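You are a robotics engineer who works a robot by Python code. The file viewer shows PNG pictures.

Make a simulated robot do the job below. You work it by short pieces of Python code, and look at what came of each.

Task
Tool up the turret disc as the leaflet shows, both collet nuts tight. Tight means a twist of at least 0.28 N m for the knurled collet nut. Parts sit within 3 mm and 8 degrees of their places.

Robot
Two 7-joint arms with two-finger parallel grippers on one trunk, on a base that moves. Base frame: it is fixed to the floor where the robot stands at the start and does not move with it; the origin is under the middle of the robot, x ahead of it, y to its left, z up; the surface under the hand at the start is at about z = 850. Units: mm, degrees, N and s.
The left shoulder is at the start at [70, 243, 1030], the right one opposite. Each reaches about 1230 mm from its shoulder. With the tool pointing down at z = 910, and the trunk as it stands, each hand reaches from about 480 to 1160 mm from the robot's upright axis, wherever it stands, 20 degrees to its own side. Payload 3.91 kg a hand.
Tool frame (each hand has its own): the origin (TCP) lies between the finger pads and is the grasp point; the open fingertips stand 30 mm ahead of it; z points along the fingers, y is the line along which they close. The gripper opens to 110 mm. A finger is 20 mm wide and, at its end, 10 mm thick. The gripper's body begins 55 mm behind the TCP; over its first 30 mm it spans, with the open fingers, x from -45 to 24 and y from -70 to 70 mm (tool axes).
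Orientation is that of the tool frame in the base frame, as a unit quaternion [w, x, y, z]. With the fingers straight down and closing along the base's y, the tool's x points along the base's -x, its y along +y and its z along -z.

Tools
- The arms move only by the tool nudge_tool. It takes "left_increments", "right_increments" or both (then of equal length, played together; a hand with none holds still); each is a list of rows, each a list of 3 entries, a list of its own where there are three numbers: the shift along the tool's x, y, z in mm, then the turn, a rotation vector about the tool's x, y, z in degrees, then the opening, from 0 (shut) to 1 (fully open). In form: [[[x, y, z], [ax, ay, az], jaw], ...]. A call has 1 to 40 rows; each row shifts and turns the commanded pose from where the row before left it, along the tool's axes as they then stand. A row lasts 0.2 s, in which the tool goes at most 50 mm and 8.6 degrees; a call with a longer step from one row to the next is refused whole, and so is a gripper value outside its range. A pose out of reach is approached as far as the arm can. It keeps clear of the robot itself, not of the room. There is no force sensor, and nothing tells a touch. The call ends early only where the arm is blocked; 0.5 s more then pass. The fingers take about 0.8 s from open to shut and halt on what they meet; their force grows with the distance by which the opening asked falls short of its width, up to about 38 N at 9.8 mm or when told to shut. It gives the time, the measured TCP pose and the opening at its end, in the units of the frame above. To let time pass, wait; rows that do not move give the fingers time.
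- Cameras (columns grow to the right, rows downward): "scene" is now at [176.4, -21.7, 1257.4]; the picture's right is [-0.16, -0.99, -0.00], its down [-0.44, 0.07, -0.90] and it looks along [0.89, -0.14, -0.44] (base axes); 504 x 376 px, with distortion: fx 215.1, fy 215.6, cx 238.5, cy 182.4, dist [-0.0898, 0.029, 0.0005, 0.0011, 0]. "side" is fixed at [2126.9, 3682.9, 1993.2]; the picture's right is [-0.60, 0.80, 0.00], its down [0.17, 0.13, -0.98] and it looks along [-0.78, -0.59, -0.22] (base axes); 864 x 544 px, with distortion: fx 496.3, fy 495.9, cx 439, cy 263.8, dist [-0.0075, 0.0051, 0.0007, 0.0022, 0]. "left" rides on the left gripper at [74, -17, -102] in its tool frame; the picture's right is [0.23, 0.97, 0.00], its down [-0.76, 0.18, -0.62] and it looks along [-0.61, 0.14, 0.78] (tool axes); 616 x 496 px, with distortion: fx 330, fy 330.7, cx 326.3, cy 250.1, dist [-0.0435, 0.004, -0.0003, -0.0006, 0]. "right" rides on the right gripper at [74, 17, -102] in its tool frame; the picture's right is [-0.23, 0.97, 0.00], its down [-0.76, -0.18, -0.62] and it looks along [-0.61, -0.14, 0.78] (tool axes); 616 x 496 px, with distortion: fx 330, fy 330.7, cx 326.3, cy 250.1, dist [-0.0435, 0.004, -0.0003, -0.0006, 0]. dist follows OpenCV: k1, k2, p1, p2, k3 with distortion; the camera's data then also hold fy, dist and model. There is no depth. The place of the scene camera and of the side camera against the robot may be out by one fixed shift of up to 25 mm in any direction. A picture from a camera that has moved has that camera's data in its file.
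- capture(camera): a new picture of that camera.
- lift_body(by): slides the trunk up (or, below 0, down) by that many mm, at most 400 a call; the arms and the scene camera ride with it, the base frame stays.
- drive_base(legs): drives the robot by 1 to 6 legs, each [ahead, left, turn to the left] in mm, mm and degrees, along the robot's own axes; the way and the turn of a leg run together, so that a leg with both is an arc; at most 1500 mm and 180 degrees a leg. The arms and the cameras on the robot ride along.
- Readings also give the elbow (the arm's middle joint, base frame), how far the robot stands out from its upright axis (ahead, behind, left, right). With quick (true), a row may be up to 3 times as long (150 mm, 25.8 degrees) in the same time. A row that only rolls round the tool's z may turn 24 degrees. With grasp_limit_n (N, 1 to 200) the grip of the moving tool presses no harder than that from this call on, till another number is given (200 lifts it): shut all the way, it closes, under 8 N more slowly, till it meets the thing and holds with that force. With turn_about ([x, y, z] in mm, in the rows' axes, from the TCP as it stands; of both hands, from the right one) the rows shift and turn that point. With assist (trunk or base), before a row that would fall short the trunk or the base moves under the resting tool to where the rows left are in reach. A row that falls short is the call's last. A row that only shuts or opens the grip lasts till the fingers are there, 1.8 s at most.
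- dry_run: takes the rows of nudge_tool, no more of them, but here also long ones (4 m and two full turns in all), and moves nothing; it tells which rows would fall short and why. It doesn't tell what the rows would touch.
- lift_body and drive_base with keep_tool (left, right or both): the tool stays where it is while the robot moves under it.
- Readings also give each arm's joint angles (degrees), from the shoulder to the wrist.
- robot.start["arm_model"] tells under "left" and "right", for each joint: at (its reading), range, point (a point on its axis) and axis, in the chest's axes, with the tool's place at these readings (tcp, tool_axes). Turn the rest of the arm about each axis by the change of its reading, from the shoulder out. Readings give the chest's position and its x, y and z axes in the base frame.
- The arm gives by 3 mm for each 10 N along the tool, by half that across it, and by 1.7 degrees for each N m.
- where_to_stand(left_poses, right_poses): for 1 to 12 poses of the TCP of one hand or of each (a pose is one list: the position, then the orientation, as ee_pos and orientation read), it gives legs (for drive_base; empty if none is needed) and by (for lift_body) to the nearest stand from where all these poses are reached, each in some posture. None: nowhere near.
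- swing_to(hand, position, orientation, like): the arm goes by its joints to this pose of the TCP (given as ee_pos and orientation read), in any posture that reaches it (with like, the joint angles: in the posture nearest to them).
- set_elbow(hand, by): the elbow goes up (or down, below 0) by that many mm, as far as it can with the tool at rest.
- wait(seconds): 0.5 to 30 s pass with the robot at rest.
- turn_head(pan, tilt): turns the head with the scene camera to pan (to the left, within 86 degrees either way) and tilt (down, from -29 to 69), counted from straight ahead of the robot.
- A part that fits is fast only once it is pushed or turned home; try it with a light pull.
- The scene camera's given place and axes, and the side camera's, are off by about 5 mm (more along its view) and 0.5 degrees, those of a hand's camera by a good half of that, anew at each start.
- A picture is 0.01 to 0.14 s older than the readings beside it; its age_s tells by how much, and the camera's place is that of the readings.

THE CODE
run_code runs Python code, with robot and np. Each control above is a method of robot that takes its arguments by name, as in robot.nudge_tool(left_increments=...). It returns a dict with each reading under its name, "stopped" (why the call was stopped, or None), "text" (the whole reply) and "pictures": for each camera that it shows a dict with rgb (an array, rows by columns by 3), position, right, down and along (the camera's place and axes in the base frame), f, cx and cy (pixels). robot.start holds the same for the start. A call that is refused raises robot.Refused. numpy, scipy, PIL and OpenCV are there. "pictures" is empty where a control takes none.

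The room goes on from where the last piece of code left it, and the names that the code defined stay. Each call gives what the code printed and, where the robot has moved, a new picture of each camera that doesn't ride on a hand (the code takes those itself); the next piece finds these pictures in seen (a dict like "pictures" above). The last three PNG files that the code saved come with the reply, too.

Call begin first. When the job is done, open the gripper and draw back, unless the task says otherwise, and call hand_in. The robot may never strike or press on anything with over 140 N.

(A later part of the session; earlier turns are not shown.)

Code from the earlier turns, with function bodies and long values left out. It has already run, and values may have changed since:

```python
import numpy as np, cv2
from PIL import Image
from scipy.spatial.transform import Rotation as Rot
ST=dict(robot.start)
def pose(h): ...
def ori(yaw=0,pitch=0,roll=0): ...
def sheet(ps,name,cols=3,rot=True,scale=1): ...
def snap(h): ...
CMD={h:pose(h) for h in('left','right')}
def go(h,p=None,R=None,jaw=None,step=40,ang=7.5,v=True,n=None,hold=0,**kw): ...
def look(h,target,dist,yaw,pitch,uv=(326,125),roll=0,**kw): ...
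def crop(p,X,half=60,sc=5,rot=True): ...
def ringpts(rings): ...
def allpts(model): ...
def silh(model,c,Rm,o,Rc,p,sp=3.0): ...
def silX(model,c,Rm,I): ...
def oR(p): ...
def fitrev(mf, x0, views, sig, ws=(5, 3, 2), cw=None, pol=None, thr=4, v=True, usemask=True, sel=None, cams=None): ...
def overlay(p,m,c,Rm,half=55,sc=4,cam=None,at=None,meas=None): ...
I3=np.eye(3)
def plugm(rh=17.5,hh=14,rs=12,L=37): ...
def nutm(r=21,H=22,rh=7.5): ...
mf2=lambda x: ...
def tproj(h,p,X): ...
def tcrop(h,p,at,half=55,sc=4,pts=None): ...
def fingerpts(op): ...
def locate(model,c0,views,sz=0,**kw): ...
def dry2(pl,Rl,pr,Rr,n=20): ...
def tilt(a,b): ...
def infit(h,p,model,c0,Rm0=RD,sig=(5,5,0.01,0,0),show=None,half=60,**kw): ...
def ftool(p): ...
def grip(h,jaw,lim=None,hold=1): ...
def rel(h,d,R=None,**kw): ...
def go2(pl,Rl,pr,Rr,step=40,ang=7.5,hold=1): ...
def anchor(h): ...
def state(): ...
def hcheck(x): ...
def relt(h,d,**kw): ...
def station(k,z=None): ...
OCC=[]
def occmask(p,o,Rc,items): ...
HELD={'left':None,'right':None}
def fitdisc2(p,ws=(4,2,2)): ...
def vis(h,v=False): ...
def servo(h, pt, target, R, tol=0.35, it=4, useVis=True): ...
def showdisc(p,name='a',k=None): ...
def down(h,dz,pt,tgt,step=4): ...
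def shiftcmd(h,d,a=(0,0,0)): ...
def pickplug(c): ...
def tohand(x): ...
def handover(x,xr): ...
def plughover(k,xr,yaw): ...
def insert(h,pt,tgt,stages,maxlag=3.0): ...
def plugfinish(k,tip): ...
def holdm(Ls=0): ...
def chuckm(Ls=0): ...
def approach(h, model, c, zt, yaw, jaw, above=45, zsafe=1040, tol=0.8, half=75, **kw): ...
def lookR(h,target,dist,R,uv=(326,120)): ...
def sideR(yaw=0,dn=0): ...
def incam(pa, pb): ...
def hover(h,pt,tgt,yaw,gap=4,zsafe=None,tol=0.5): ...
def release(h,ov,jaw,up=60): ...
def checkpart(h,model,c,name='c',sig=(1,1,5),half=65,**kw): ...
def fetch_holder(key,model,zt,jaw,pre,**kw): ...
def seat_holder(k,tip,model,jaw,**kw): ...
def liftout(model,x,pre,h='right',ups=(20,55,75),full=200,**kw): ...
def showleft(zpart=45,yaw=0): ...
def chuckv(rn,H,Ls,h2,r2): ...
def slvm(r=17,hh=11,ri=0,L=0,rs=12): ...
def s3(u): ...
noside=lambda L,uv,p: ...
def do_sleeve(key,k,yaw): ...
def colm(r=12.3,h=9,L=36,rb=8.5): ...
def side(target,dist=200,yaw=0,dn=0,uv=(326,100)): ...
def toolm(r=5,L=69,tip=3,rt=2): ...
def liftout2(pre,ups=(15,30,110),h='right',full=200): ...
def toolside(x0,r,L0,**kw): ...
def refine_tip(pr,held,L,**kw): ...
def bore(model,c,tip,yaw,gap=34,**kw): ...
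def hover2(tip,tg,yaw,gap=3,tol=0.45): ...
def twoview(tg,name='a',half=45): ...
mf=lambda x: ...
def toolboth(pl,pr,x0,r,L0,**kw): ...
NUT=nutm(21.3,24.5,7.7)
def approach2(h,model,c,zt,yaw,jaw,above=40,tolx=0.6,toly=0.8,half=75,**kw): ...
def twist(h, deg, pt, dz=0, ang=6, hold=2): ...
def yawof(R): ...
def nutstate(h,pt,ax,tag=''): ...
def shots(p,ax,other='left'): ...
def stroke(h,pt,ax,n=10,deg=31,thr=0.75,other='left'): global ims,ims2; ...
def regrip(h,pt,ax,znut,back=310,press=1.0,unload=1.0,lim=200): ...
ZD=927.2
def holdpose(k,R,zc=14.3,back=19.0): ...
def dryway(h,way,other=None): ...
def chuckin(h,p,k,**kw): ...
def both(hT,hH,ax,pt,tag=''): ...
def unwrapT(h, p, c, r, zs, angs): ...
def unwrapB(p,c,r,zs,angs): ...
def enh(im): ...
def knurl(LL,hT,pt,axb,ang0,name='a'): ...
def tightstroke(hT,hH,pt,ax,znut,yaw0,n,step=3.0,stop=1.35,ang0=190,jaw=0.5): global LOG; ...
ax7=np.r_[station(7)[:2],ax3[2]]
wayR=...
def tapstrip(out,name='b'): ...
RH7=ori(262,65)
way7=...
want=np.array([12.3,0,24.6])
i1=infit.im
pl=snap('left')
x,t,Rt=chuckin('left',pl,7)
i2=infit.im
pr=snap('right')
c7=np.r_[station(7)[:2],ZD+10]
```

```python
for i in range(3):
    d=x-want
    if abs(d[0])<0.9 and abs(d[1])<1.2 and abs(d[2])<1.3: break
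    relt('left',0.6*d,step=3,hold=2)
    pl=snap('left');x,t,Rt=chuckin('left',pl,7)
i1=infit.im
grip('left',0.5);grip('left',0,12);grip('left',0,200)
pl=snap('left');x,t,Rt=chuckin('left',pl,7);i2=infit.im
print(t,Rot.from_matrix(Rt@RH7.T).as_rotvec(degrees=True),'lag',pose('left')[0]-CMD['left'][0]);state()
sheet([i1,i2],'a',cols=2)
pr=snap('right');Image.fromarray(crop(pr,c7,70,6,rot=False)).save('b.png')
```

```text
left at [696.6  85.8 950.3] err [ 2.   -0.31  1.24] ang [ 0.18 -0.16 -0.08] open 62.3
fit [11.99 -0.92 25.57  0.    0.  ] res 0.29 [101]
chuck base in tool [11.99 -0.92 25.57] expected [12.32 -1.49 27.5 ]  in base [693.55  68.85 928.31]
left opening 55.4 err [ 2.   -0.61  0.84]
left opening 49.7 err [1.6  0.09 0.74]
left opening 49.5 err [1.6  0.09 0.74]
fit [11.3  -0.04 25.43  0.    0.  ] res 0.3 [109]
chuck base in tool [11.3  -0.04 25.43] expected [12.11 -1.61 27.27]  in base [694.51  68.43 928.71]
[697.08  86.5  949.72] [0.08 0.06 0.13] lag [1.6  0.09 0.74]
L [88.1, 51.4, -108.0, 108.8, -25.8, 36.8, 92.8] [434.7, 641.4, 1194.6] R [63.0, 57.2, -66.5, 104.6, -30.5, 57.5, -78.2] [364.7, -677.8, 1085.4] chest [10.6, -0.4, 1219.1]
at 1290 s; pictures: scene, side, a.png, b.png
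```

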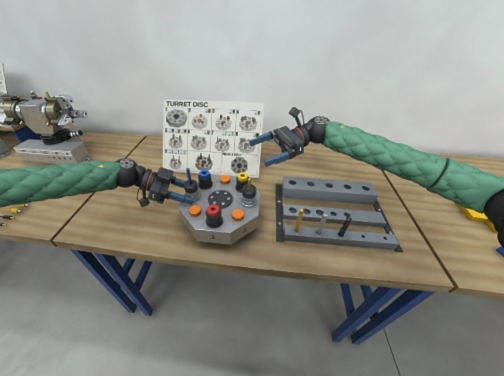

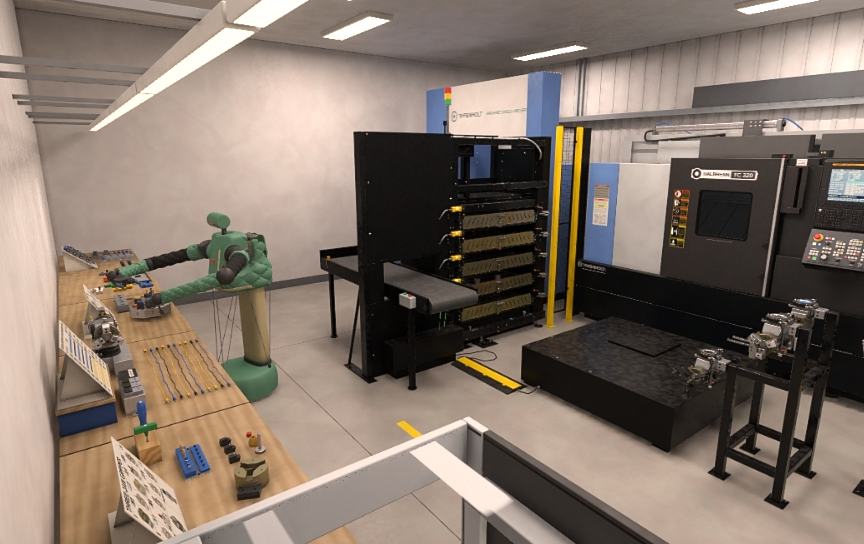

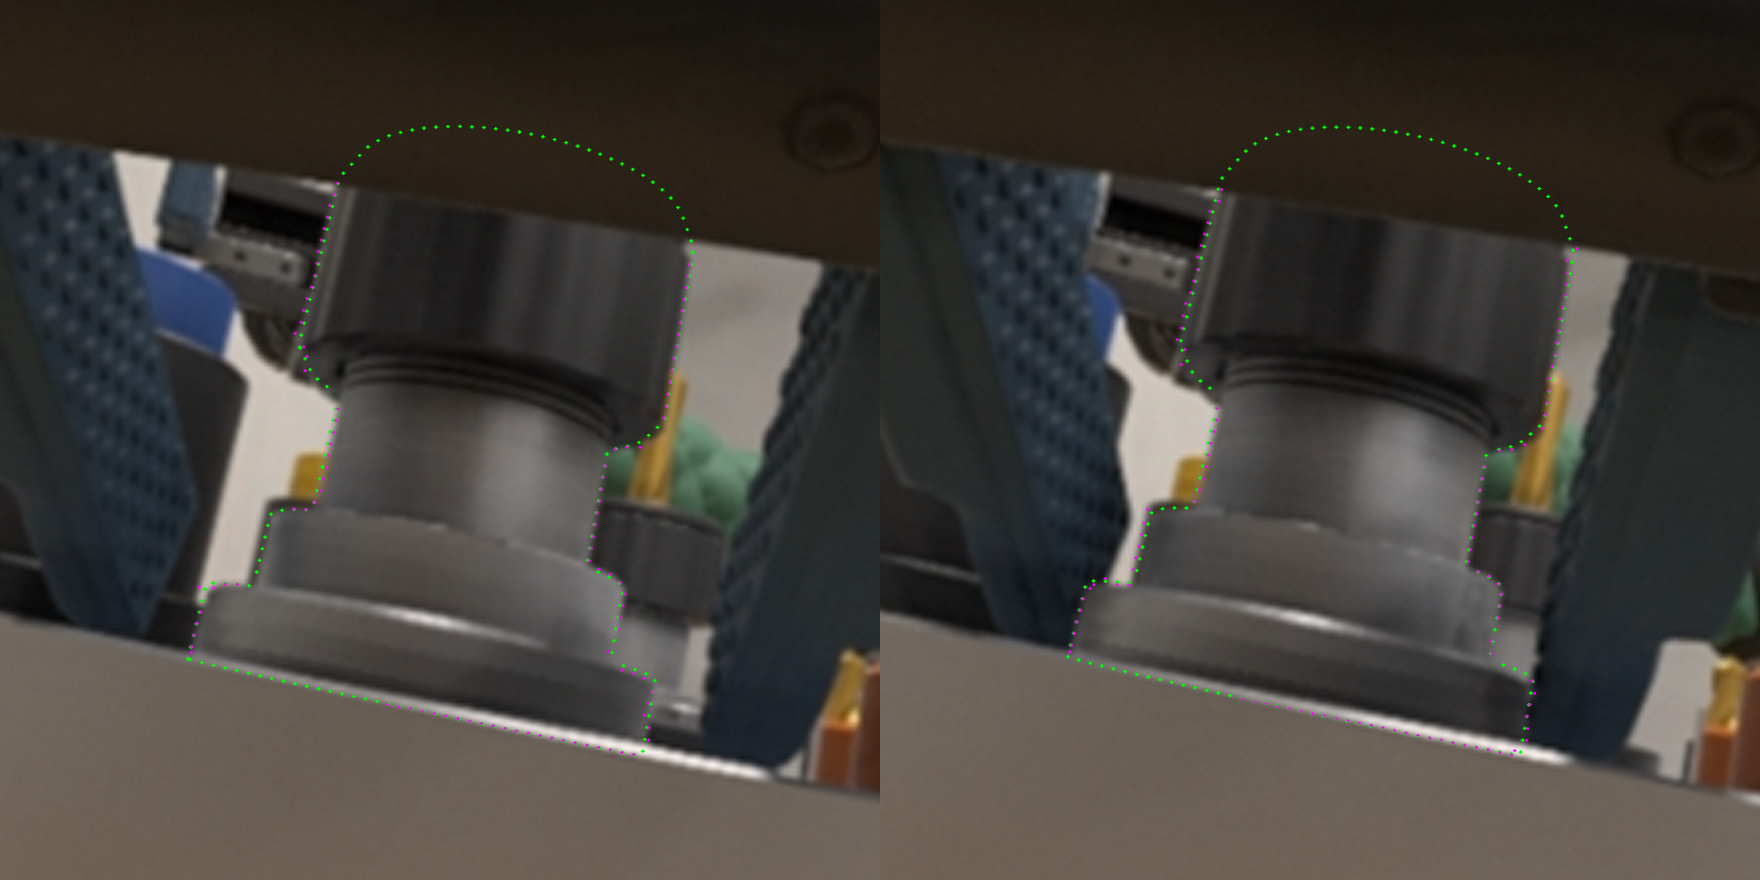

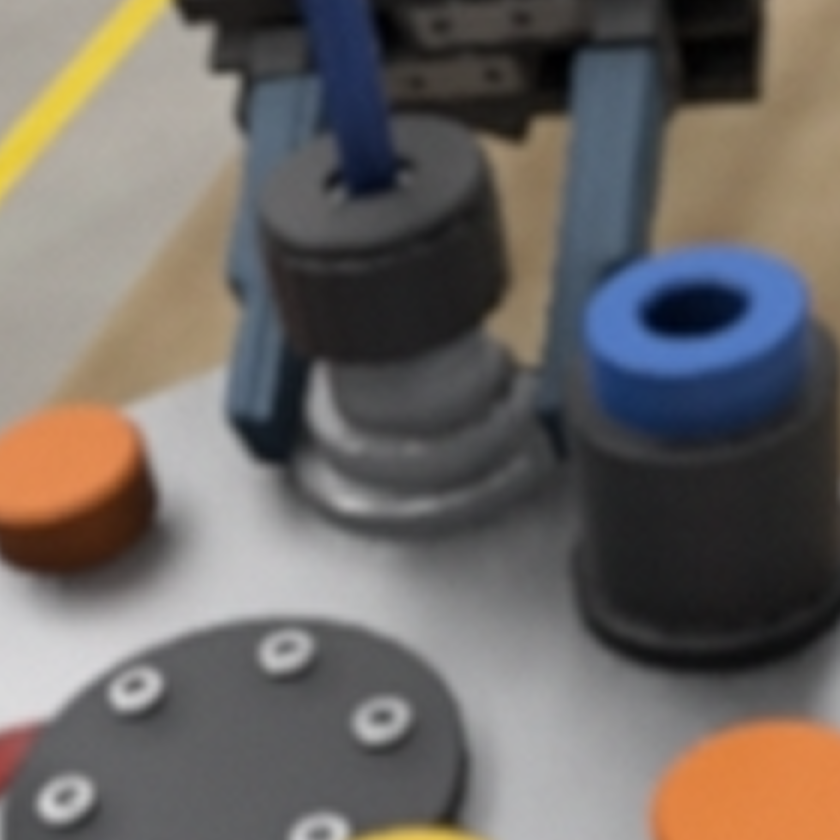

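```python
xn7=np.array([-0.2,0.4,35.5]);Y7=-76
q=ax7+[0,0,-10.3]-ori(Y7)@xn7
wayR2=[wayR[3],wayR[2],wayR[1],(np.array([q[0],q[1],1160]),ori(Y7)),(q,ori(Y7)),(q,ori(Y7-45))]
dryway('right',wayR2)
go('right',*wayR[3],step=25,v=False)
for a,b in wayR2[1:4]:
    go('right',a,b,jaw=0.5,v=False)
state()
go('right',q+[0,0,85],ori(Y7),step=20,hold=2);state()
p=servo('right',xn7,ax7+[0,0,-10.3+85],ori(Y7),tol=0.8,it=2)
print('left lag',pose('left')[0]-CMD['left'][0])
sheet([p],'a',cols=1,scale=2)
```

```text
20 every row is in reach
L [87.4, 51.3, -107.4, 108.9, -26.3, 36.7, 93.0] [436.2, 642.2, 1195.9] R [94.1, 22.7, -79.8, 104.9, -83.6, 100.2, -20.7] [582.0, -416.2, 1270.0] chest [13.1, 4.1, 1223.0]
right at [ 691.6   66.1 1088.5] err [-0.74 -1.33  4.73] ang [ 0.18 -0.14 -0.44] open 54.9
L [87.4, 51.4, -107.4, 108.9, -26.3, 36.7, 92.9] [434.6, 644.7, 1196.4] R [89.7, 23.4, -82.9, 106.4, -89.1, 96.4, -20.7] [580.8, -423.3, 1225.4] chest [12.2, 2.6, 1222.2]
 servo err [ 1.27 -0.22 -3.96] [-0.27  0.17  0.35]
 servo err [0.47 0.05 0.55] [-0.21  0.18 -0.21]
left lag [1.9  2.09 0.64]
at 1303 s; pictures: scene, side, a.png
```

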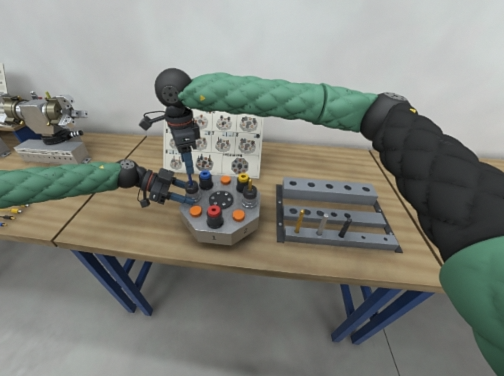

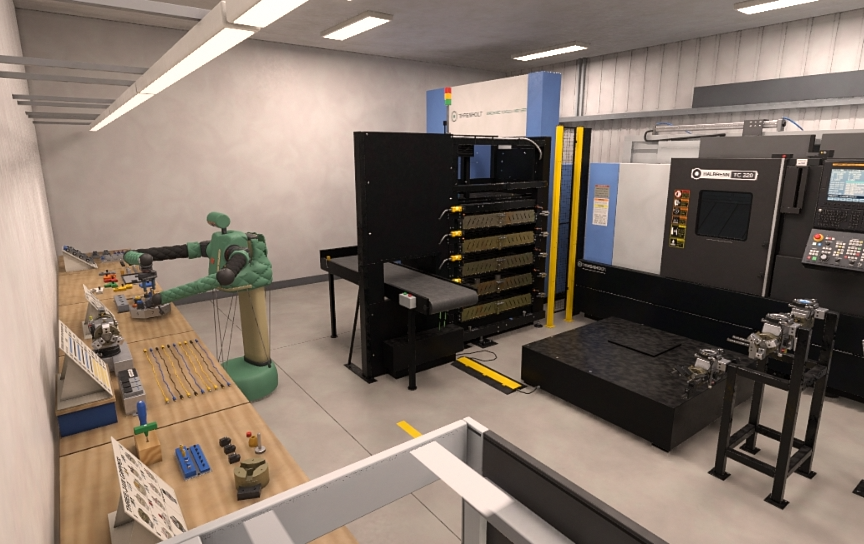

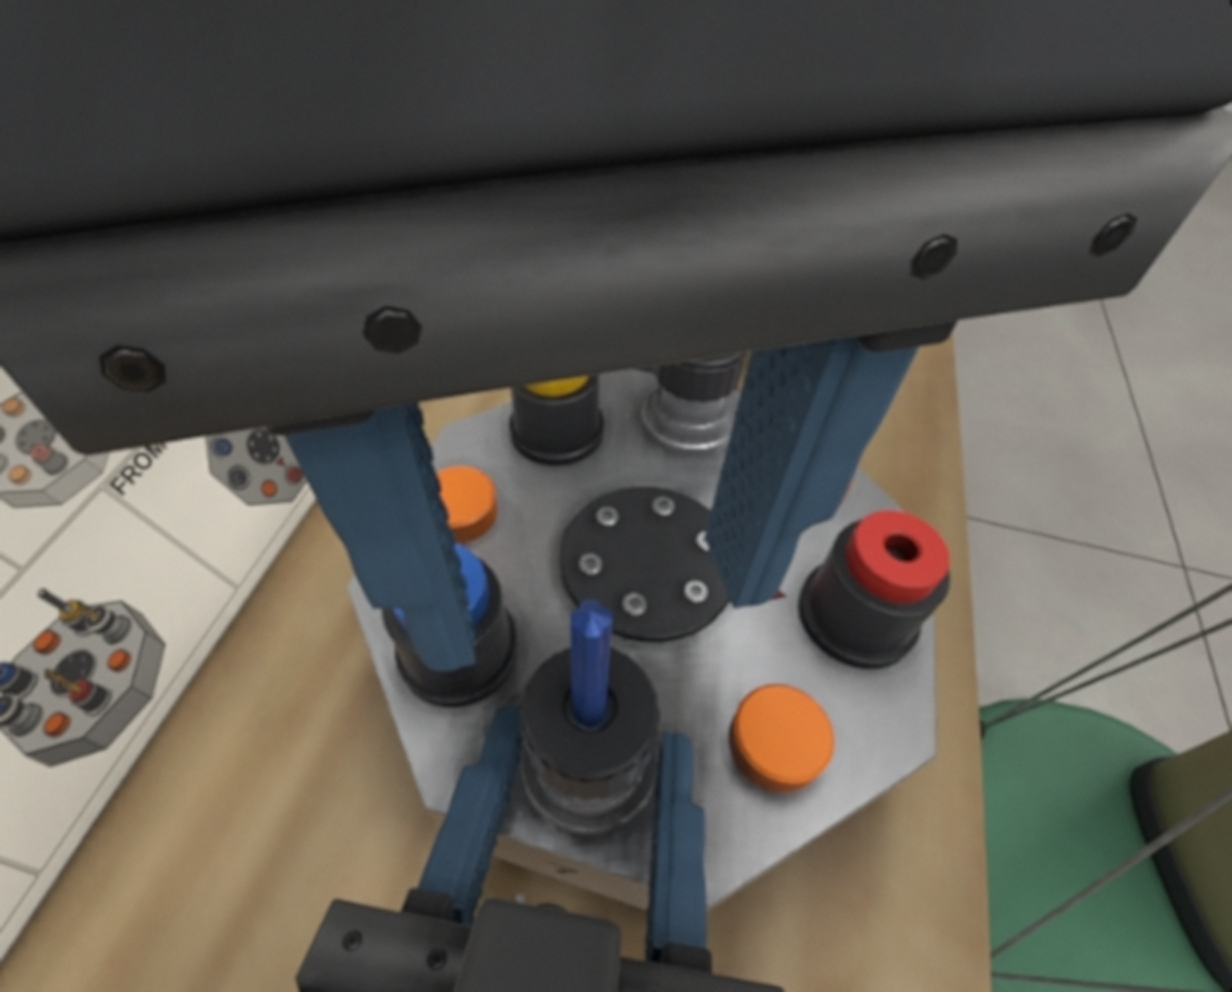

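```python
pl=snap('left');x,t,Rt=chuckin('left',pl,7);i1=infit.im;print(ST['left_opening'])
rel('right',[0,0,-45],step=10,hold=2,v=False)
p=servo('right',xn7,ax7+[0,0,-10.3+40],ori(Y7),tol=0.8,it=1)
rel('right',[0,0,-32],step=8,hold=2,v=False)
p=servo('right',xn7,ax7+[0,0,-10.3+8],ori(Y7),tol=0.6,it=2);state()
pl=snap('left');x,t,Rt=chuckin('left',pl,7)
print('left lag',pose('left')[0]-CMD['left'][0])
sheet([infit.im,crop(p,ax7,110,4)],'a',cols=2)
```

```text
fit [10.6   0.04 26.29  0.    0.  ] res 0.34 [116]
chuck base in tool [10.6   0.04 26.29] expected [11.79 -0.77 28.25]  in base [693.75  68.47 929.11]
49.6
 servo err [0.83 0.11 1.01] [-0.23  0.19 -0.22]
 servo err [-0.28  0.14  1.01] [ 0.16 -0.25  0.18]
 servo err [ 0.13 -0.65 -0.6 ] [ 0.18 -0.29  0.11]
 servo err [0.33 0.36 0.58] [ 0.17 -0.29  0.14]
L [87.4, 51.4, -107.4, 108.8, -26.3, 36.8, 92.9] [434.6, 644.7, 1196.4] R [85.1, 23.5, -86.3, 106.2, -94.2, 92.9, -21.5] [578.8, -424.6, 1181.1] chest [12.1, 2.6, 1222.2]
fit [10.75 -0.1  25.88  0.    0.  ] res 0.31 [95]
chuck base in tool [10.75 -0.1  25.88] expected [11.77 -0.75 28.28]  in base [693.66  68.97 929.14]
left lag [1.9  2.09 0.64]
at 1307 s; pictures: scene, side, a.png
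```

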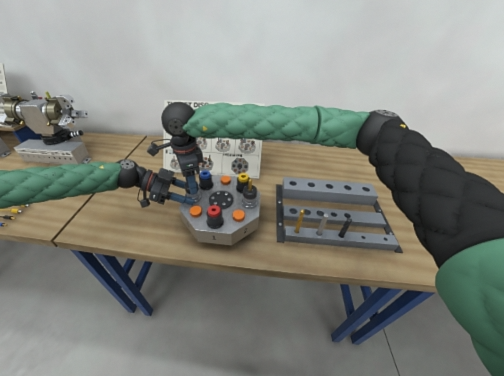

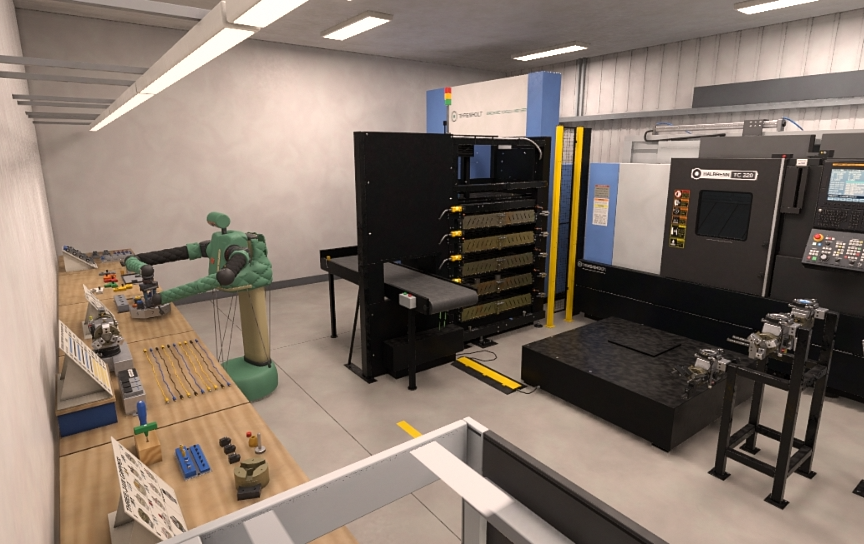

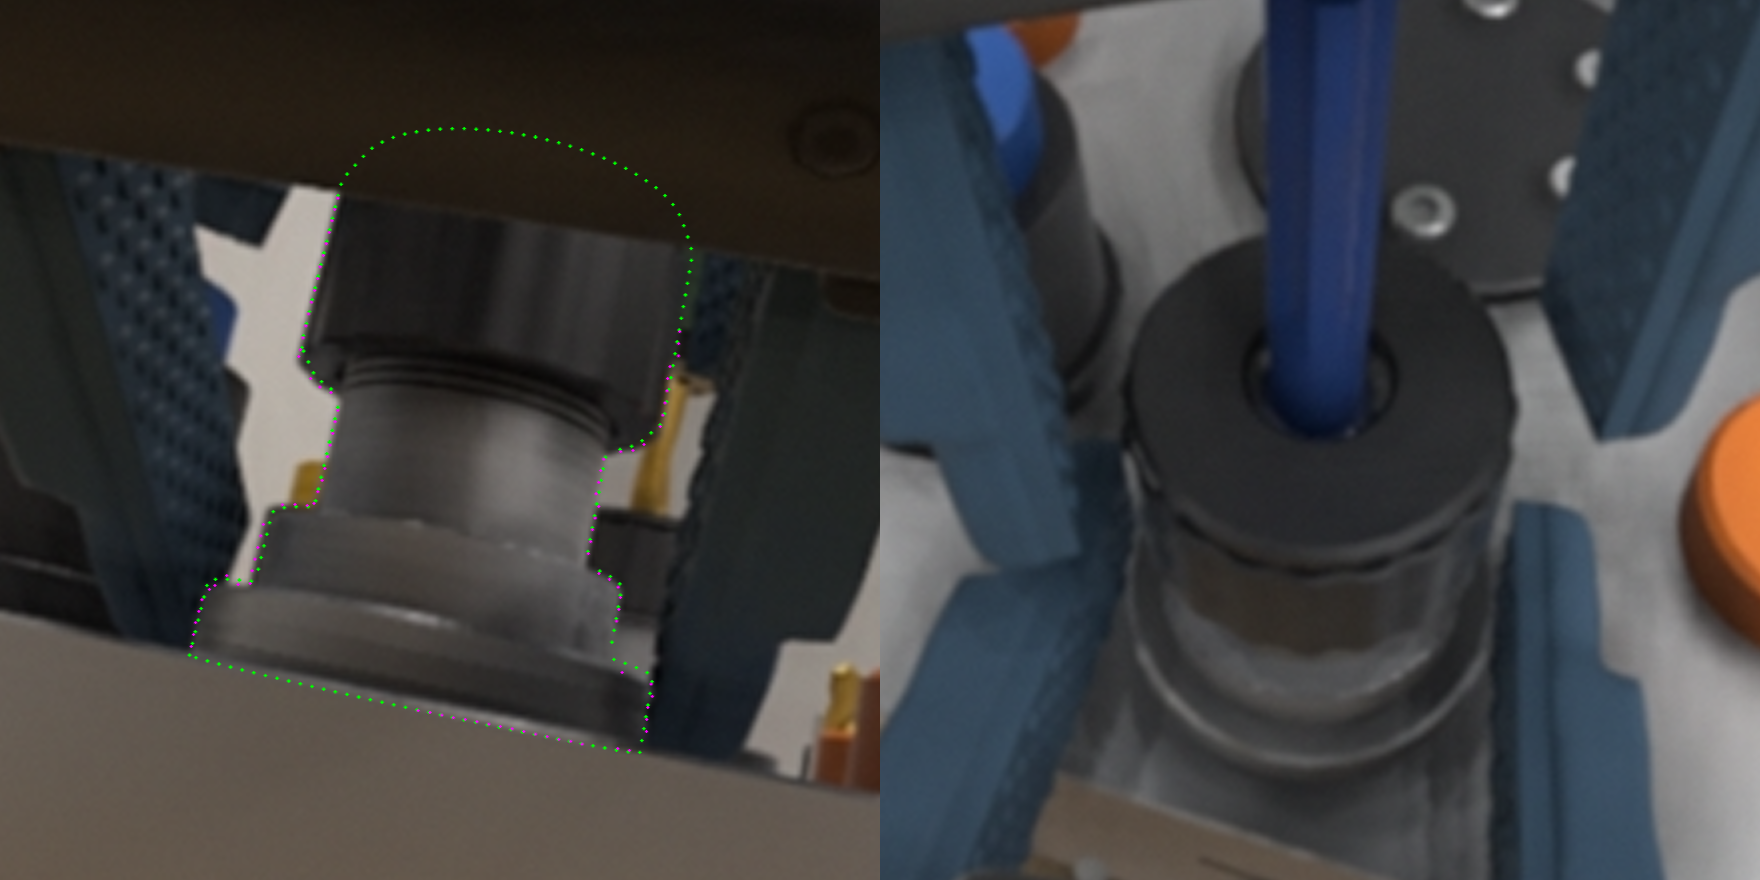

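```python
rel('right',[0,0,-7.5],step=4,hold=2,v=False)
p=servo('right',xn7,ax7+[0,0,-10.3],ori(Y7),tol=0.6,it=2)
grip('right',0.44);grip('right',0,12);grip('right',0,200)
LOG=[both('right','left',ax7,xn7,'0')]
for i in range(14):
    twist('right',3.0,xn7)
    LOG.append(both('right','left',ax7,xn7,str(len(LOG))))
    if LOG[-1]['a'][2]-LOG[0]['a'][2]>1.4: break
knurl(LOG,'right',xn7,ax7+[0,0,-10.3],90)
def tapB(LL,name='b'):
    A=[enh(unwrapB(L['p'],ax7,4.7,np.arange(55,25,-0.5),np.arange(20,150,0.25))) for L in LL]
    Image.fromarray(np.vstack(A)).save(name+'.png')
tapB(LOG)
```

```text
vis [692.2   67.37 999.17] res 0.18 58 [ 0.07 -0.71 -0.27  0.02  0.   -0.01]
 servo err [ 0.33  0.17 -0.4 ] [ 0.18 -0.31  0.14]
right opening 48.1 err [-0.4   0.23  1.89]
right opening 42.3 err [-0.6   0.23  2.09]
right opening 41.8 err [-0.6   0.23  2.09]
vis [692.62  67.5  998.88] res 0.17 59 [-0.9  -0.21  0.12  0.01 -0.04 -0.01]
0 yaw -76.08 cmd -75.75 nut [  0.35  -0.03 -10.19] rot [ 0.17 -0.17 -0.33] read [ 0.18 -0.25 -0.28] | hold [1.8  2.19 0.64] [-0.21  0.05 -0.1 ] op 41.8 49.6
vis [692.52  67.45 998.88] res 0.18 55 [-0.29  0.22 -0.13 -0.01 -0.02 -0.01]
1 yaw -78.58 cmd -78.75 nut [  0.25  -0.11 -10.19] rot [ 0.15 -0.19  0.18] read [ 0.17 -0.26  0.2 ] | hold [1.9  2.19 0.64] [-0.17  0.   -0.16] op 41.8 49.6
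vis [692.57  67.62 999.03] res 0.19 58 [-0.51 -0.16 -0.15  0.   -0.03 -0.01]
2 yaw -81.73 cmd -81.75 nut [  0.26   0.02 -10.04] rot [ 0.1  -0.16  0.02] read [ 0.15 -0.11  0.03] | hold [1.9  2.19 0.64] [-0.21  0.1  -0.32] op 41.7 49.6
3 yaw -85.07 cmd -84.75 nut [  0.23   0.09 -10.85] rot [ 0.22 -0.21 -0.31] read [ 0.23 -0.2  -0.38] | hold [1.9  2.19 0.64] [-0.2   0.18 -0.19] op 41.5 49.6
4 yaw -87.66 cmd -87.75 nut [  0.24  -0.26 -10.65] rot [ 0.26 -0.21  0.09] read [ 0.22 -0.22  0.02] | hold [1.8  2.19 0.54] [-0.39  0.15 -0.25] op 41.0 49.6
5 yaw -90.54 cmd -90.75 nut [  0.19  -0.23 -10.74] rot [ 0.16 -0.22  0.22] read [ 0.13 -0.31  0.27] | hold [1.8  2.19 0.54] [-0.39  0.15 -0.25] op 41.0 49.6
6 yaw -93.83 cmd -93.75 nut [  0.36  -0.21 -10.75] rot [ 0.1  -0.16 -0.07] read [ 0.12 -0.16 -0.13] | hold [1.9  2.29 0.54] [-0.39  0.15 -0.25] op 41.0 49.6
7 yaw -96.49 cmd -96.75 nut [  0.15  -0.19 -10.58] rot [ 0.15 -0.22  0.26] read [ 0.12 -0.17  0.27] | hold [1.9  2.29 0.54] [-0.32  0.13 -0.44] op 41.0 49.6
vis [692.77  67.37 998.45] res 0.16 58 [-0.47  0.44  0.17 -0.02 -0.01  0.01]
8 yaw -99.59 cmd -99.75 nut [  0.33  -0.26 -10.62] rot [ 0.22 -0.16  0.16] read [ 0.19 -0.11  0.19] | hold [1.9  2.29 0.54] [-0.5   0.19 -0.37] op 41.0 49.6
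9 yaw -102.45 cmd -102.75 nut [  0.24  -0.31 -10.6 ] rot [ 0.21 -0.22  0.3 ] read [ 0.26 -0.21  0.32] | hold [1.9  2.29 0.54] [-0.32  0.13 -0.44] op 41.0 49.6
10 yaw -105.63 cmd -105.75 nut [  0.23  -0.27 -10.88] rot [ 0.15 -0.28  0.12] read [ 0.16 -0.29  0.16] | hold [1.9  2.29 0.54] [-0.32  0.13 -0.44] op 41.0 49.6
11 yaw -108.40 cmd -108.75 nut [  0.51  -0.27 -10.72] rot [ 0.09 -0.22  0.36] read [ 0.08 -0.21  0.45] | hold [1.9  2.29 0.54] [-0.32  0.13 -0.44] op 41.0 49.6
12 yaw -111.48 cmd -111.75 nut [  0.17  -0.23 -10.7 ] rot [ 0.08 -0.23  0.27] read [ 0.06 -0.22  0.31] | hold [1.9  2.29 0.54] [-0.32  0.13 -0.44] op 41.0 49.6
13 yaw -114.65 cmd -114.75 nut [  0.22  -0.18 -10.89] rot [-0.02 -0.28  0.11] read [-0.05 -0.28  0.1 ] | hold [1.9  2.29 0.54] [-0.32  0.13 -0.44] op 41.0 49.6
14 yaw -117.56 cmd -117.75 nut [  0.25  -0.19 -10.61] rot [ 0.26 -0.32  0.2 ] read [ 0.25 -0.37  0.17] | hold [1.9  2.29 0.54] [-0.32  0.13 -0.44] op 41.0 49.6
at 1320 s; pictures: scene, side, a.png, b.png
```

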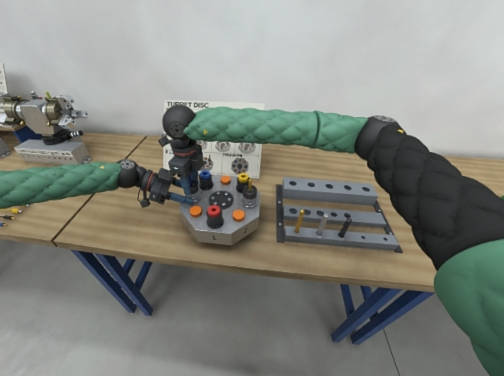

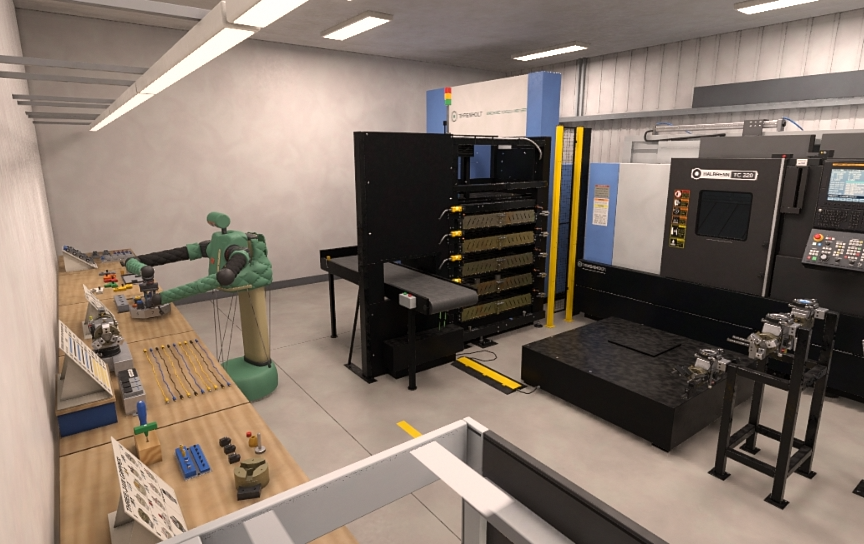

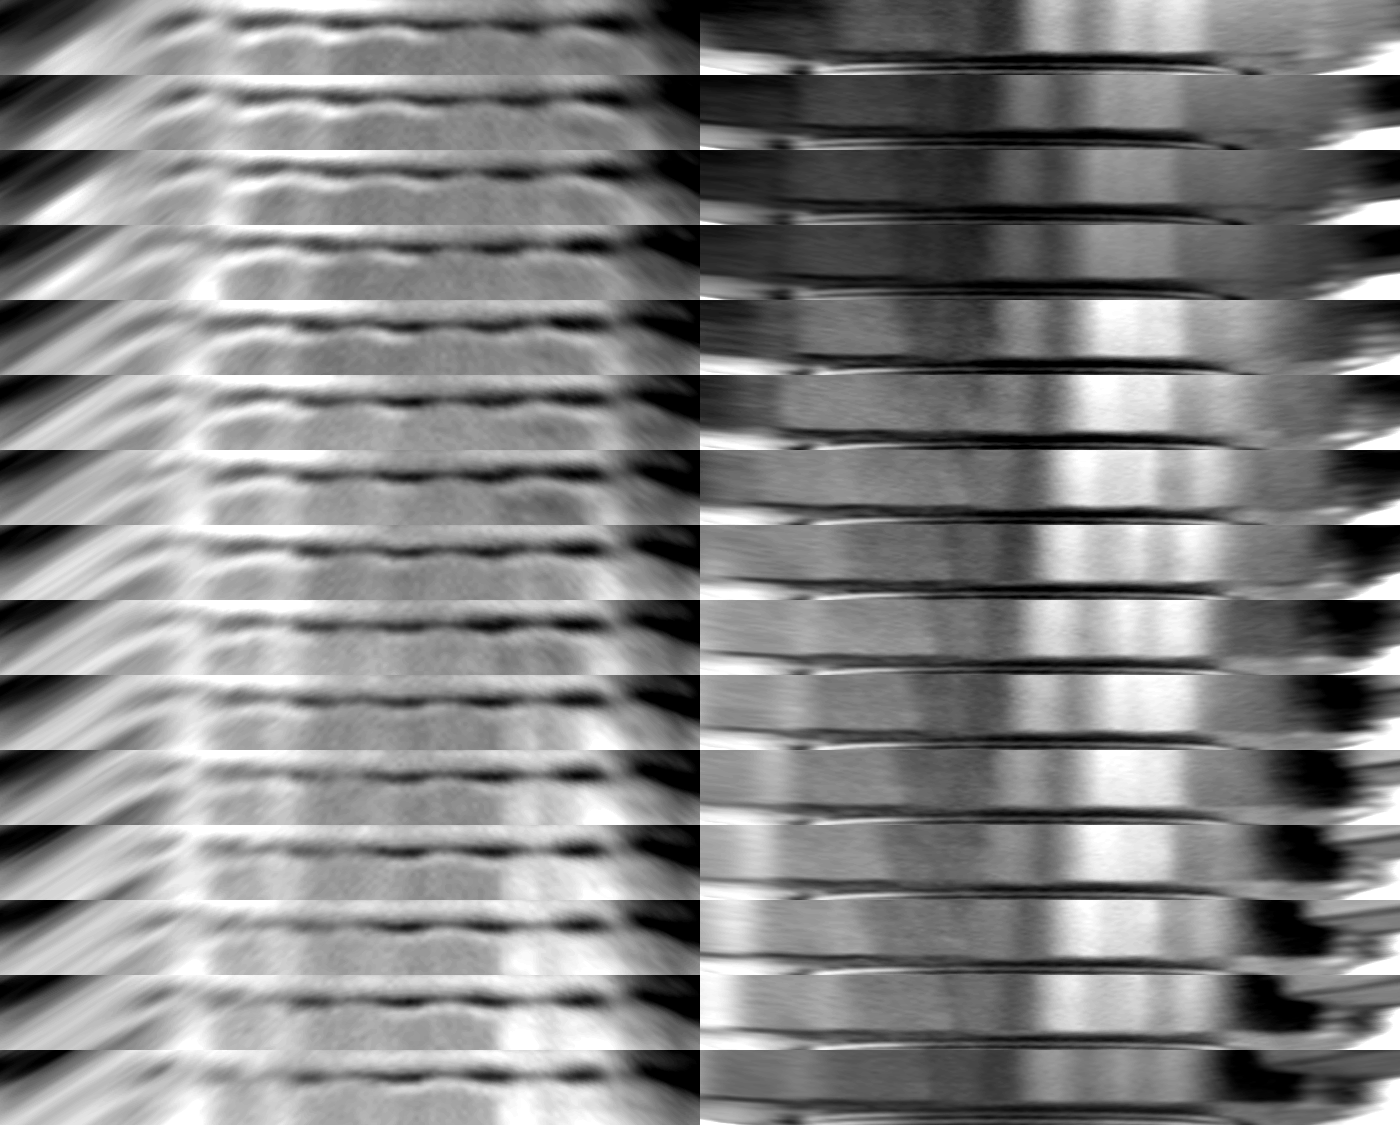

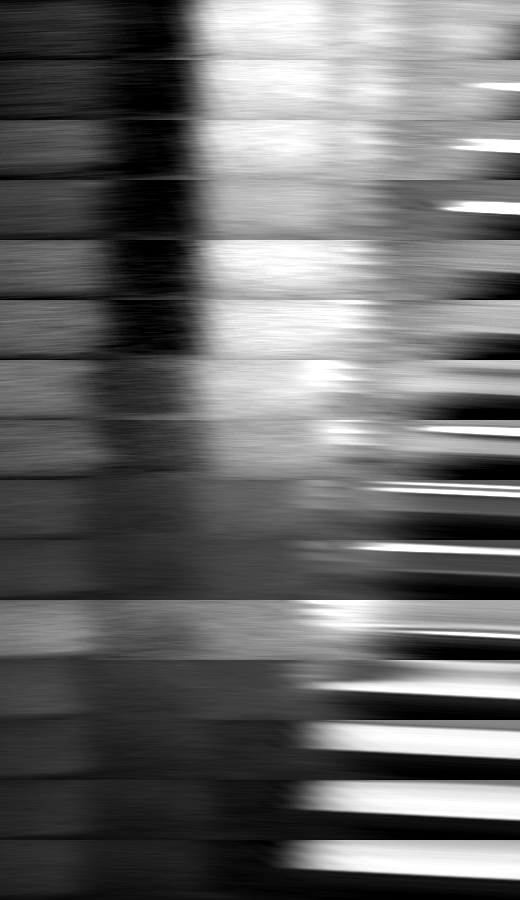

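```python
def vis(h,v=False):
    p=snap(h);e,nn,d=fitdisc2(p);t,Rt=ftool(p)
    if v or e>0.35 or nn<40: print('vis',t,'res',round(e,2),nn,d)
    return t,Rt,p
tightstroke('right','left',xn7,ax7,-10.4,-87.0,11,ang0=90);tapB(LOG)
```

```text
right opening 48.9 err [-1.1   0.04  1.49]
open yaw -118.13 cmd -117.75 nut [  0.1   -0.07 -10.98] rot [ 0.23 -0.21 -0.38] read [ 0.19 -0.27 -0.4 ] | hold [1.9  2.19 0.54] [-0.5   0.14 -0.14] op 48.9 49.6
right opening 55.2 err [-2.1  -0.46  2.79]
 servo err [0.55 0.33 0.82] [-0.13 -0.12  0.27]
right opening 48.1 err [-2.37 -0.04  3.49]
right opening 41.4 err [-2.47 -0.24  2.69]
right opening 41.1 err [-2.47 -0.24  2.69]
0 yaw -87.34 cmd -87.00 nut [  0.04  -0.22 -11.11] rot [ 0.24  0.08 -0.34] read [ 0.22  0.11 -0.41] | hold [1.8  2.29 0.54] [-0.57  0.16  0.04] op 41.1 49.6
1 yaw -89.70 cmd -90.00 nut [ -0.1   -0.23 -10.9 ] rot [0.22 0.04 0.3 ] read [0.22 0.1  0.24] | hold [0.3  2.29 2.24] [-0.39  0.07 -0.39] op 41.1 49.6
2 yaw -92.93 cmd -93.00 nut [ -0.26  -0.47 -10.95] rot [ 0.14 -0.08  0.07] read [ 0.13 -0.16  0.08] | hold [0.2  2.79 2.24] [-0.39  0.15 -0.25] op 41.1 49.5
3 yaw -95.92 cmd -96.00 nut [  0.16  -0.69 -10.96] rot [0.14 0.04 0.08] read [0.14 0.16 0.08] | hold [1.7  4.09 0.44] [-0.28  0.12 -0.14] op 41.1 48.9
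4 yaw -98.46 cmd -99.00 nut [  0.1   -0.71 -11.14] rot [ 0.1  -0.06  0.54] read [ 0.04 -0.09  0.56] | hold [1.9  4.09 0.54] [-0.21  0.1  -0.32] op 41.1 48.8
5 yaw -101.51 cmd -102.00 nut [  0.02  -0.75 -11.04] rot [ 0.19 -0.03  0.49] read [ 0.12 -0.03  0.48] | hold [1.9  4.09 0.54] [-0.28  0.08 -0.5 ] op 41.1 48.8
6 yaw -104.43 cmd -105.00 nut [  0.13  -0.76 -11.25] rot [ 0.17 -0.01  0.56] read [0.2  0.03 0.62] | hold [1.9  4.09 0.54] [-0.28  0.08 -0.5 ] op 41.1 48.8
7 yaw -107.35 cmd -108.00 nut [  0.03  -0.62 -11.28] rot [0.11 0.04 0.65] read [0.04 0.05 0.75] | hold [2.   4.09 0.54] [-0.25  0.11 -0.62] op 41.1 48.8
8 yaw -110.37 cmd -111.00 nut [  0.1   -0.72 -11.13] rot [0.17 0.   0.63] read [0.03 0.04 0.64] | hold [2.   4.09 0.54] [-0.25  0.11 -0.62] op 41.1 48.8
9 yaw -113.30 cmd -114.00 nut [  0.09  -0.67 -11.18] rot [0.1  0.02 0.7 ] read [0.03 0.03 0.59] | hold [2.   4.09 0.54] [-0.25  0.11 -0.62] op 41.1 48.8
10 yaw -116.34 cmd -117.00 nut [  0.11  -0.77 -11.17] rot [ 0.18 -0.02  0.66] read [ 0.18 -0.01  0.6 ] | hold [2.   4.09 0.54] [-0.25  0.11 -0.62] op 41.1 48.8
11 yaw -119.27 cmd -120.00 nut [  0.01  -0.66 -11.2 ] rot [ 0.12 -0.04  0.73] read [0.01 0.02 0.67] | hold [2.   4.09 0.44] [-0.33  0.04 -0.57] op 41.1 48.9
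at 1334 s; pictures: scene, side, a.png, b.png
```

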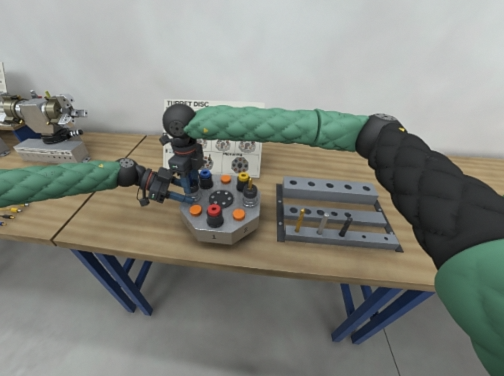

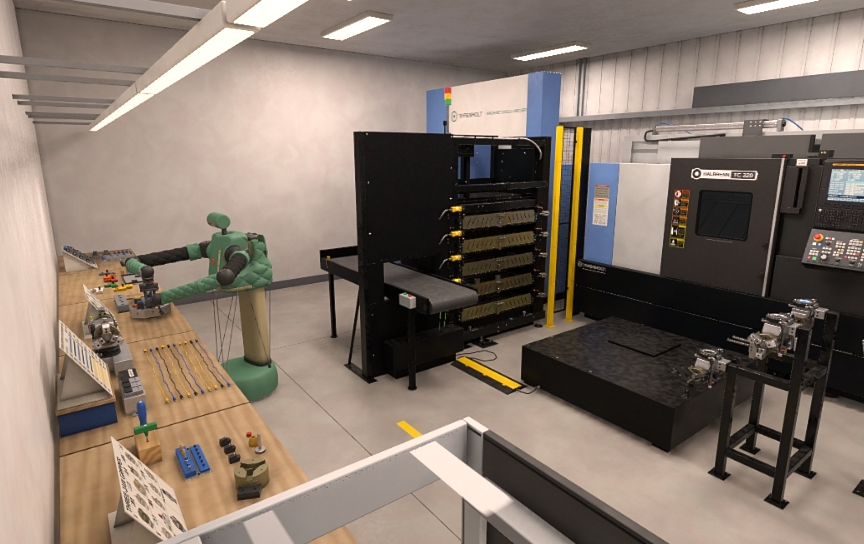

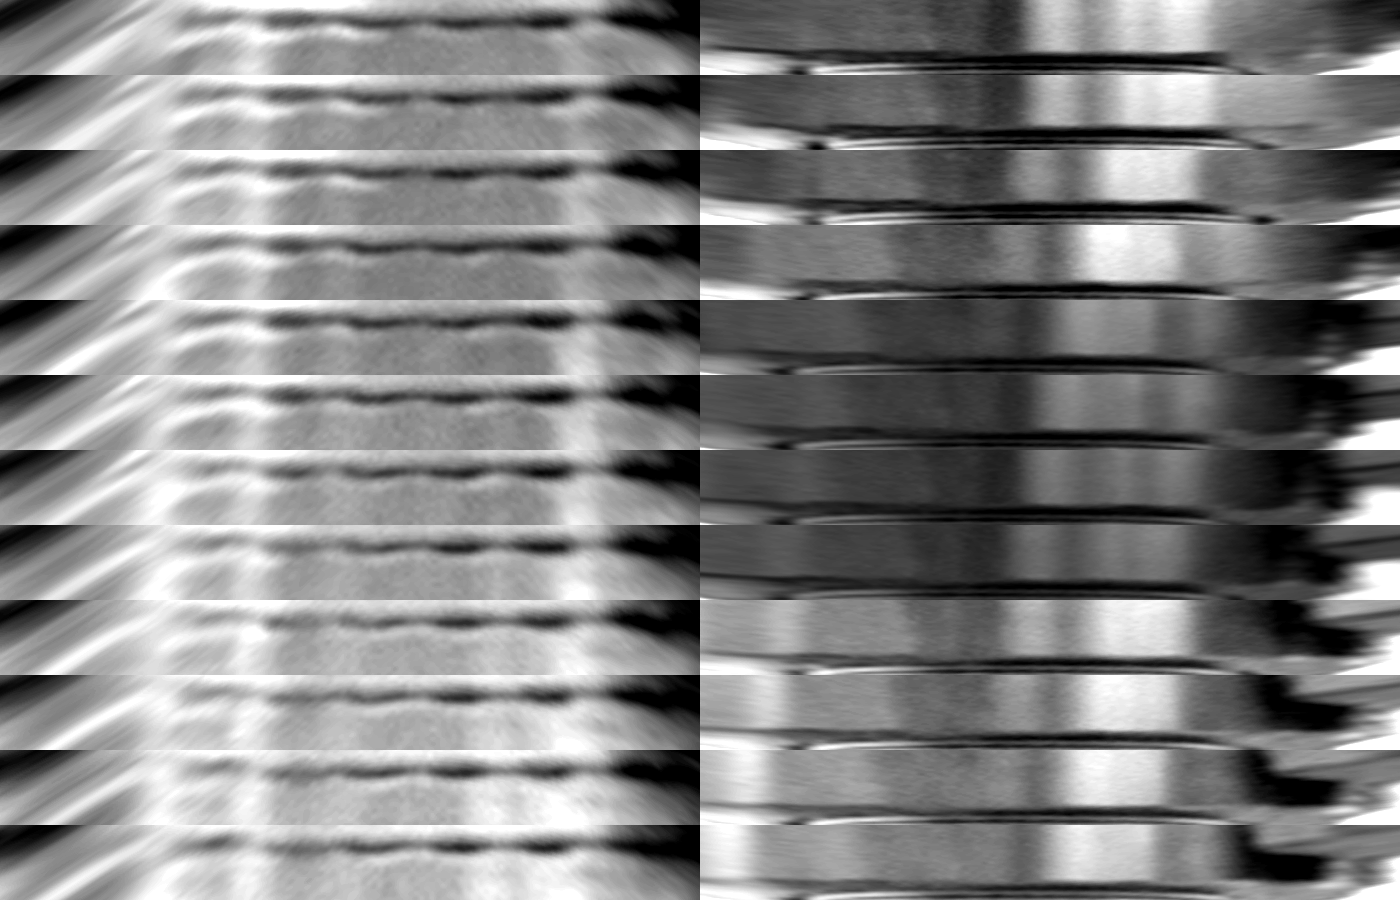

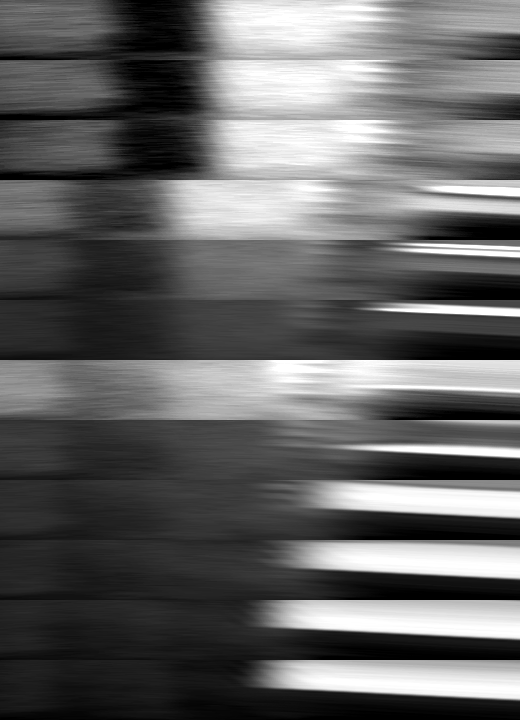

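```python
grip('right',0.45);L=both('right','left',ax7,xn7,'open')
x,t,Rt=chuckin('left',L['pl'],7)
sheet([infit.im,crop(L['p'],ax7-[0,0,15],110,4)],'a',cols=2)
```

```text
right opening 49.1 err [-3.02 -0.36  2.69]
open yaw -120.37 cmd -120.00 nut [ -0.3   -0.22 -10.78] rot [ 0.16  0.01 -0.37] read [ 0.11  0.08 -0.41] | hold [1.8  4.09 0.44] [-0.28  0.07  0.08] op 49.1 48.8
fit [ 8.57 -0.03 30.32  0.    0.  ] res 0.36 [86]
chuck base in tool [ 8.57 -0.03 30.32] expected [10.58 -1.73 30.36]  in base [694.34  66.3  929.04]
at 1334 s; pictures: scene, side, a.png
```

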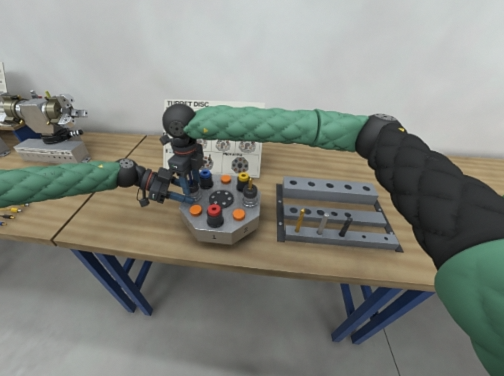

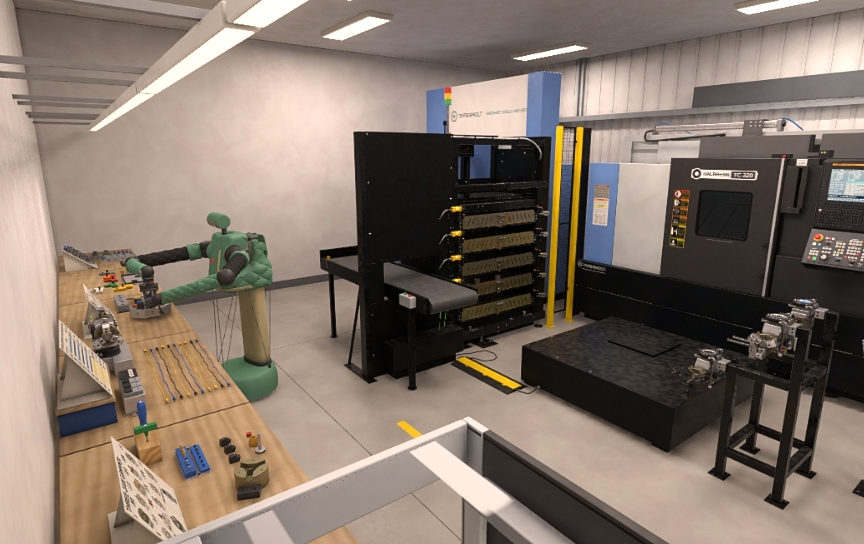

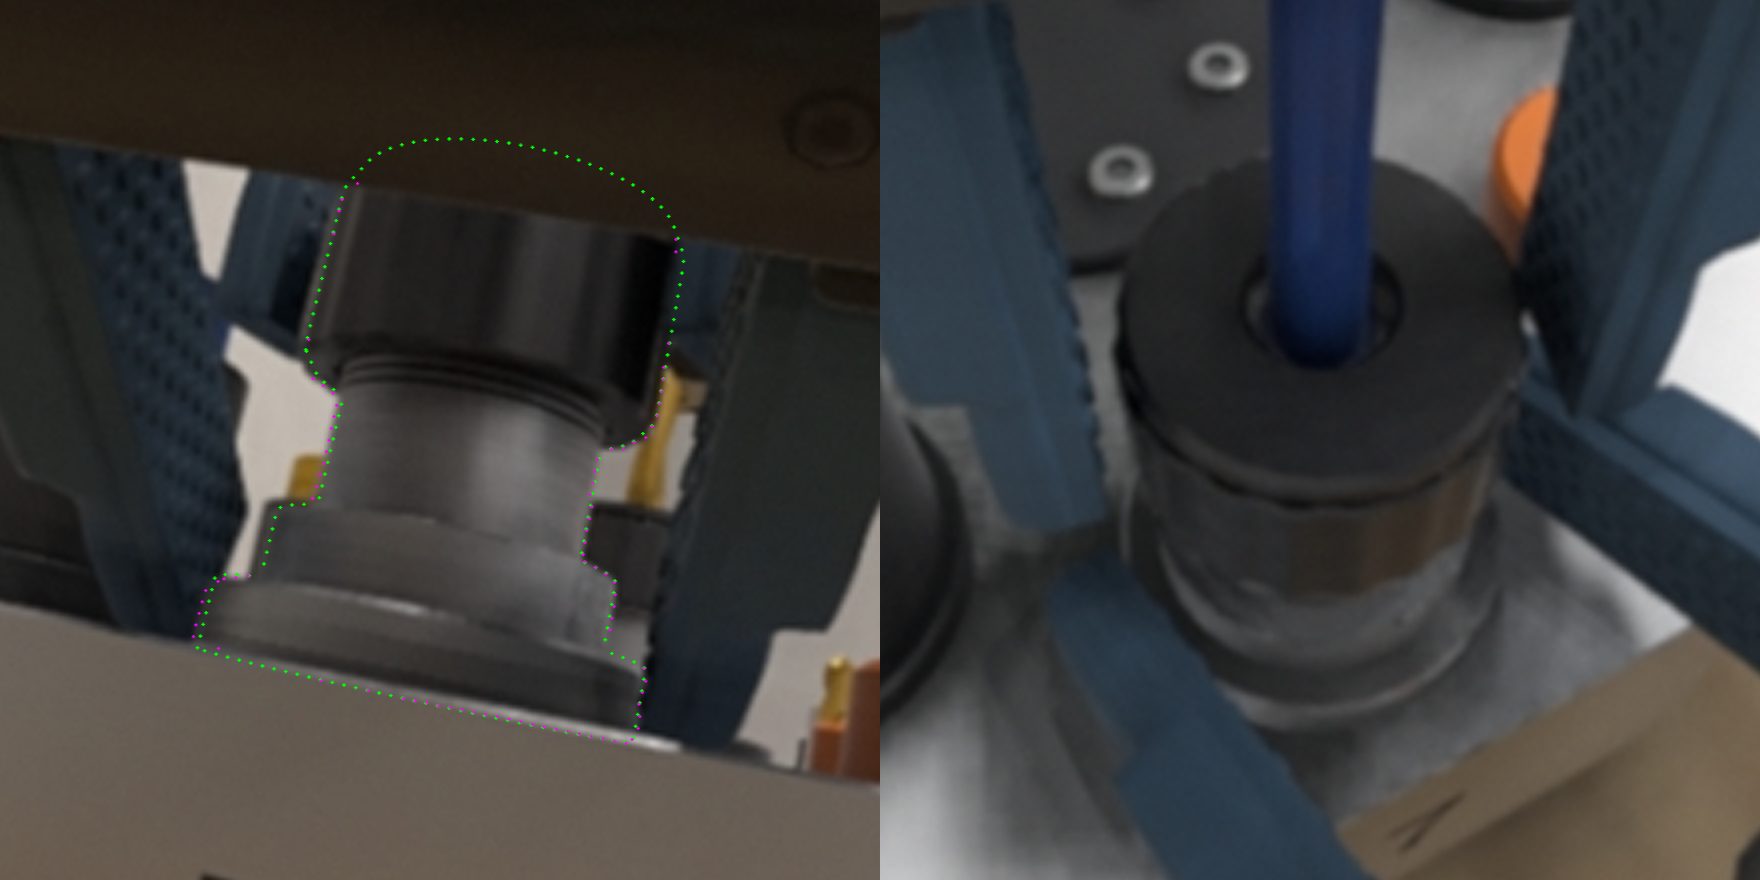

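```python
grip('left',0.5)
want=np.array([12.3,0,23.8])
for i in range(4):
    pl=snap('left');x,t,Rt=chuckin('left',pl,7)
    d=x-want
    if abs(d[0])<0.9 and abs(d[1])<1.2 and abs(d[2])<1.2 or i==3: break
    relt('left',0.65*d,step=3,hold=2)
grip('left',0,12);grip('left',0,200)
pl=snap('left');x,t,Rt=chuckin('left',pl,7);Image.fromarray(infit.im).save('c.png')
```

```text
left opening 54.6 err [2.2  2.39 0.14]
fit [ 9.7  -1.   27.57  0.    0.  ] res 0.43 [102]
chuck base in tool [ 9.7  -1.   27.57] expected [10.67 -1.47 29.38]  in base [693.41  68.5  928.84]
left at [695.2  84.7 951.1] err [1.65 1.41 1.54] ang [-0.27  0.21 -0.  ] open 54.6
fit [12.7   0.25 24.16  0.    0.  ] res 0.37 [99]
chuck base in tool [12.7   0.25 24.16] expected [13.88 -0.26 26.54]  in base [693.51  68.92 929.26]
left opening 49.0 err [1.45 0.91 1.54]
left opening 48.7 err [1.55 1.01 1.54]
fit [13.24 -0.12 23.43  0.    0.  ] res 0.33 [97]
chuck base in tool [13.24 -0.12 23.43] expected [14.09 -0.35 26.11]  in base [693.28  69.36 929.08]
at 1339 s; pictures: scene, side, c.png
```

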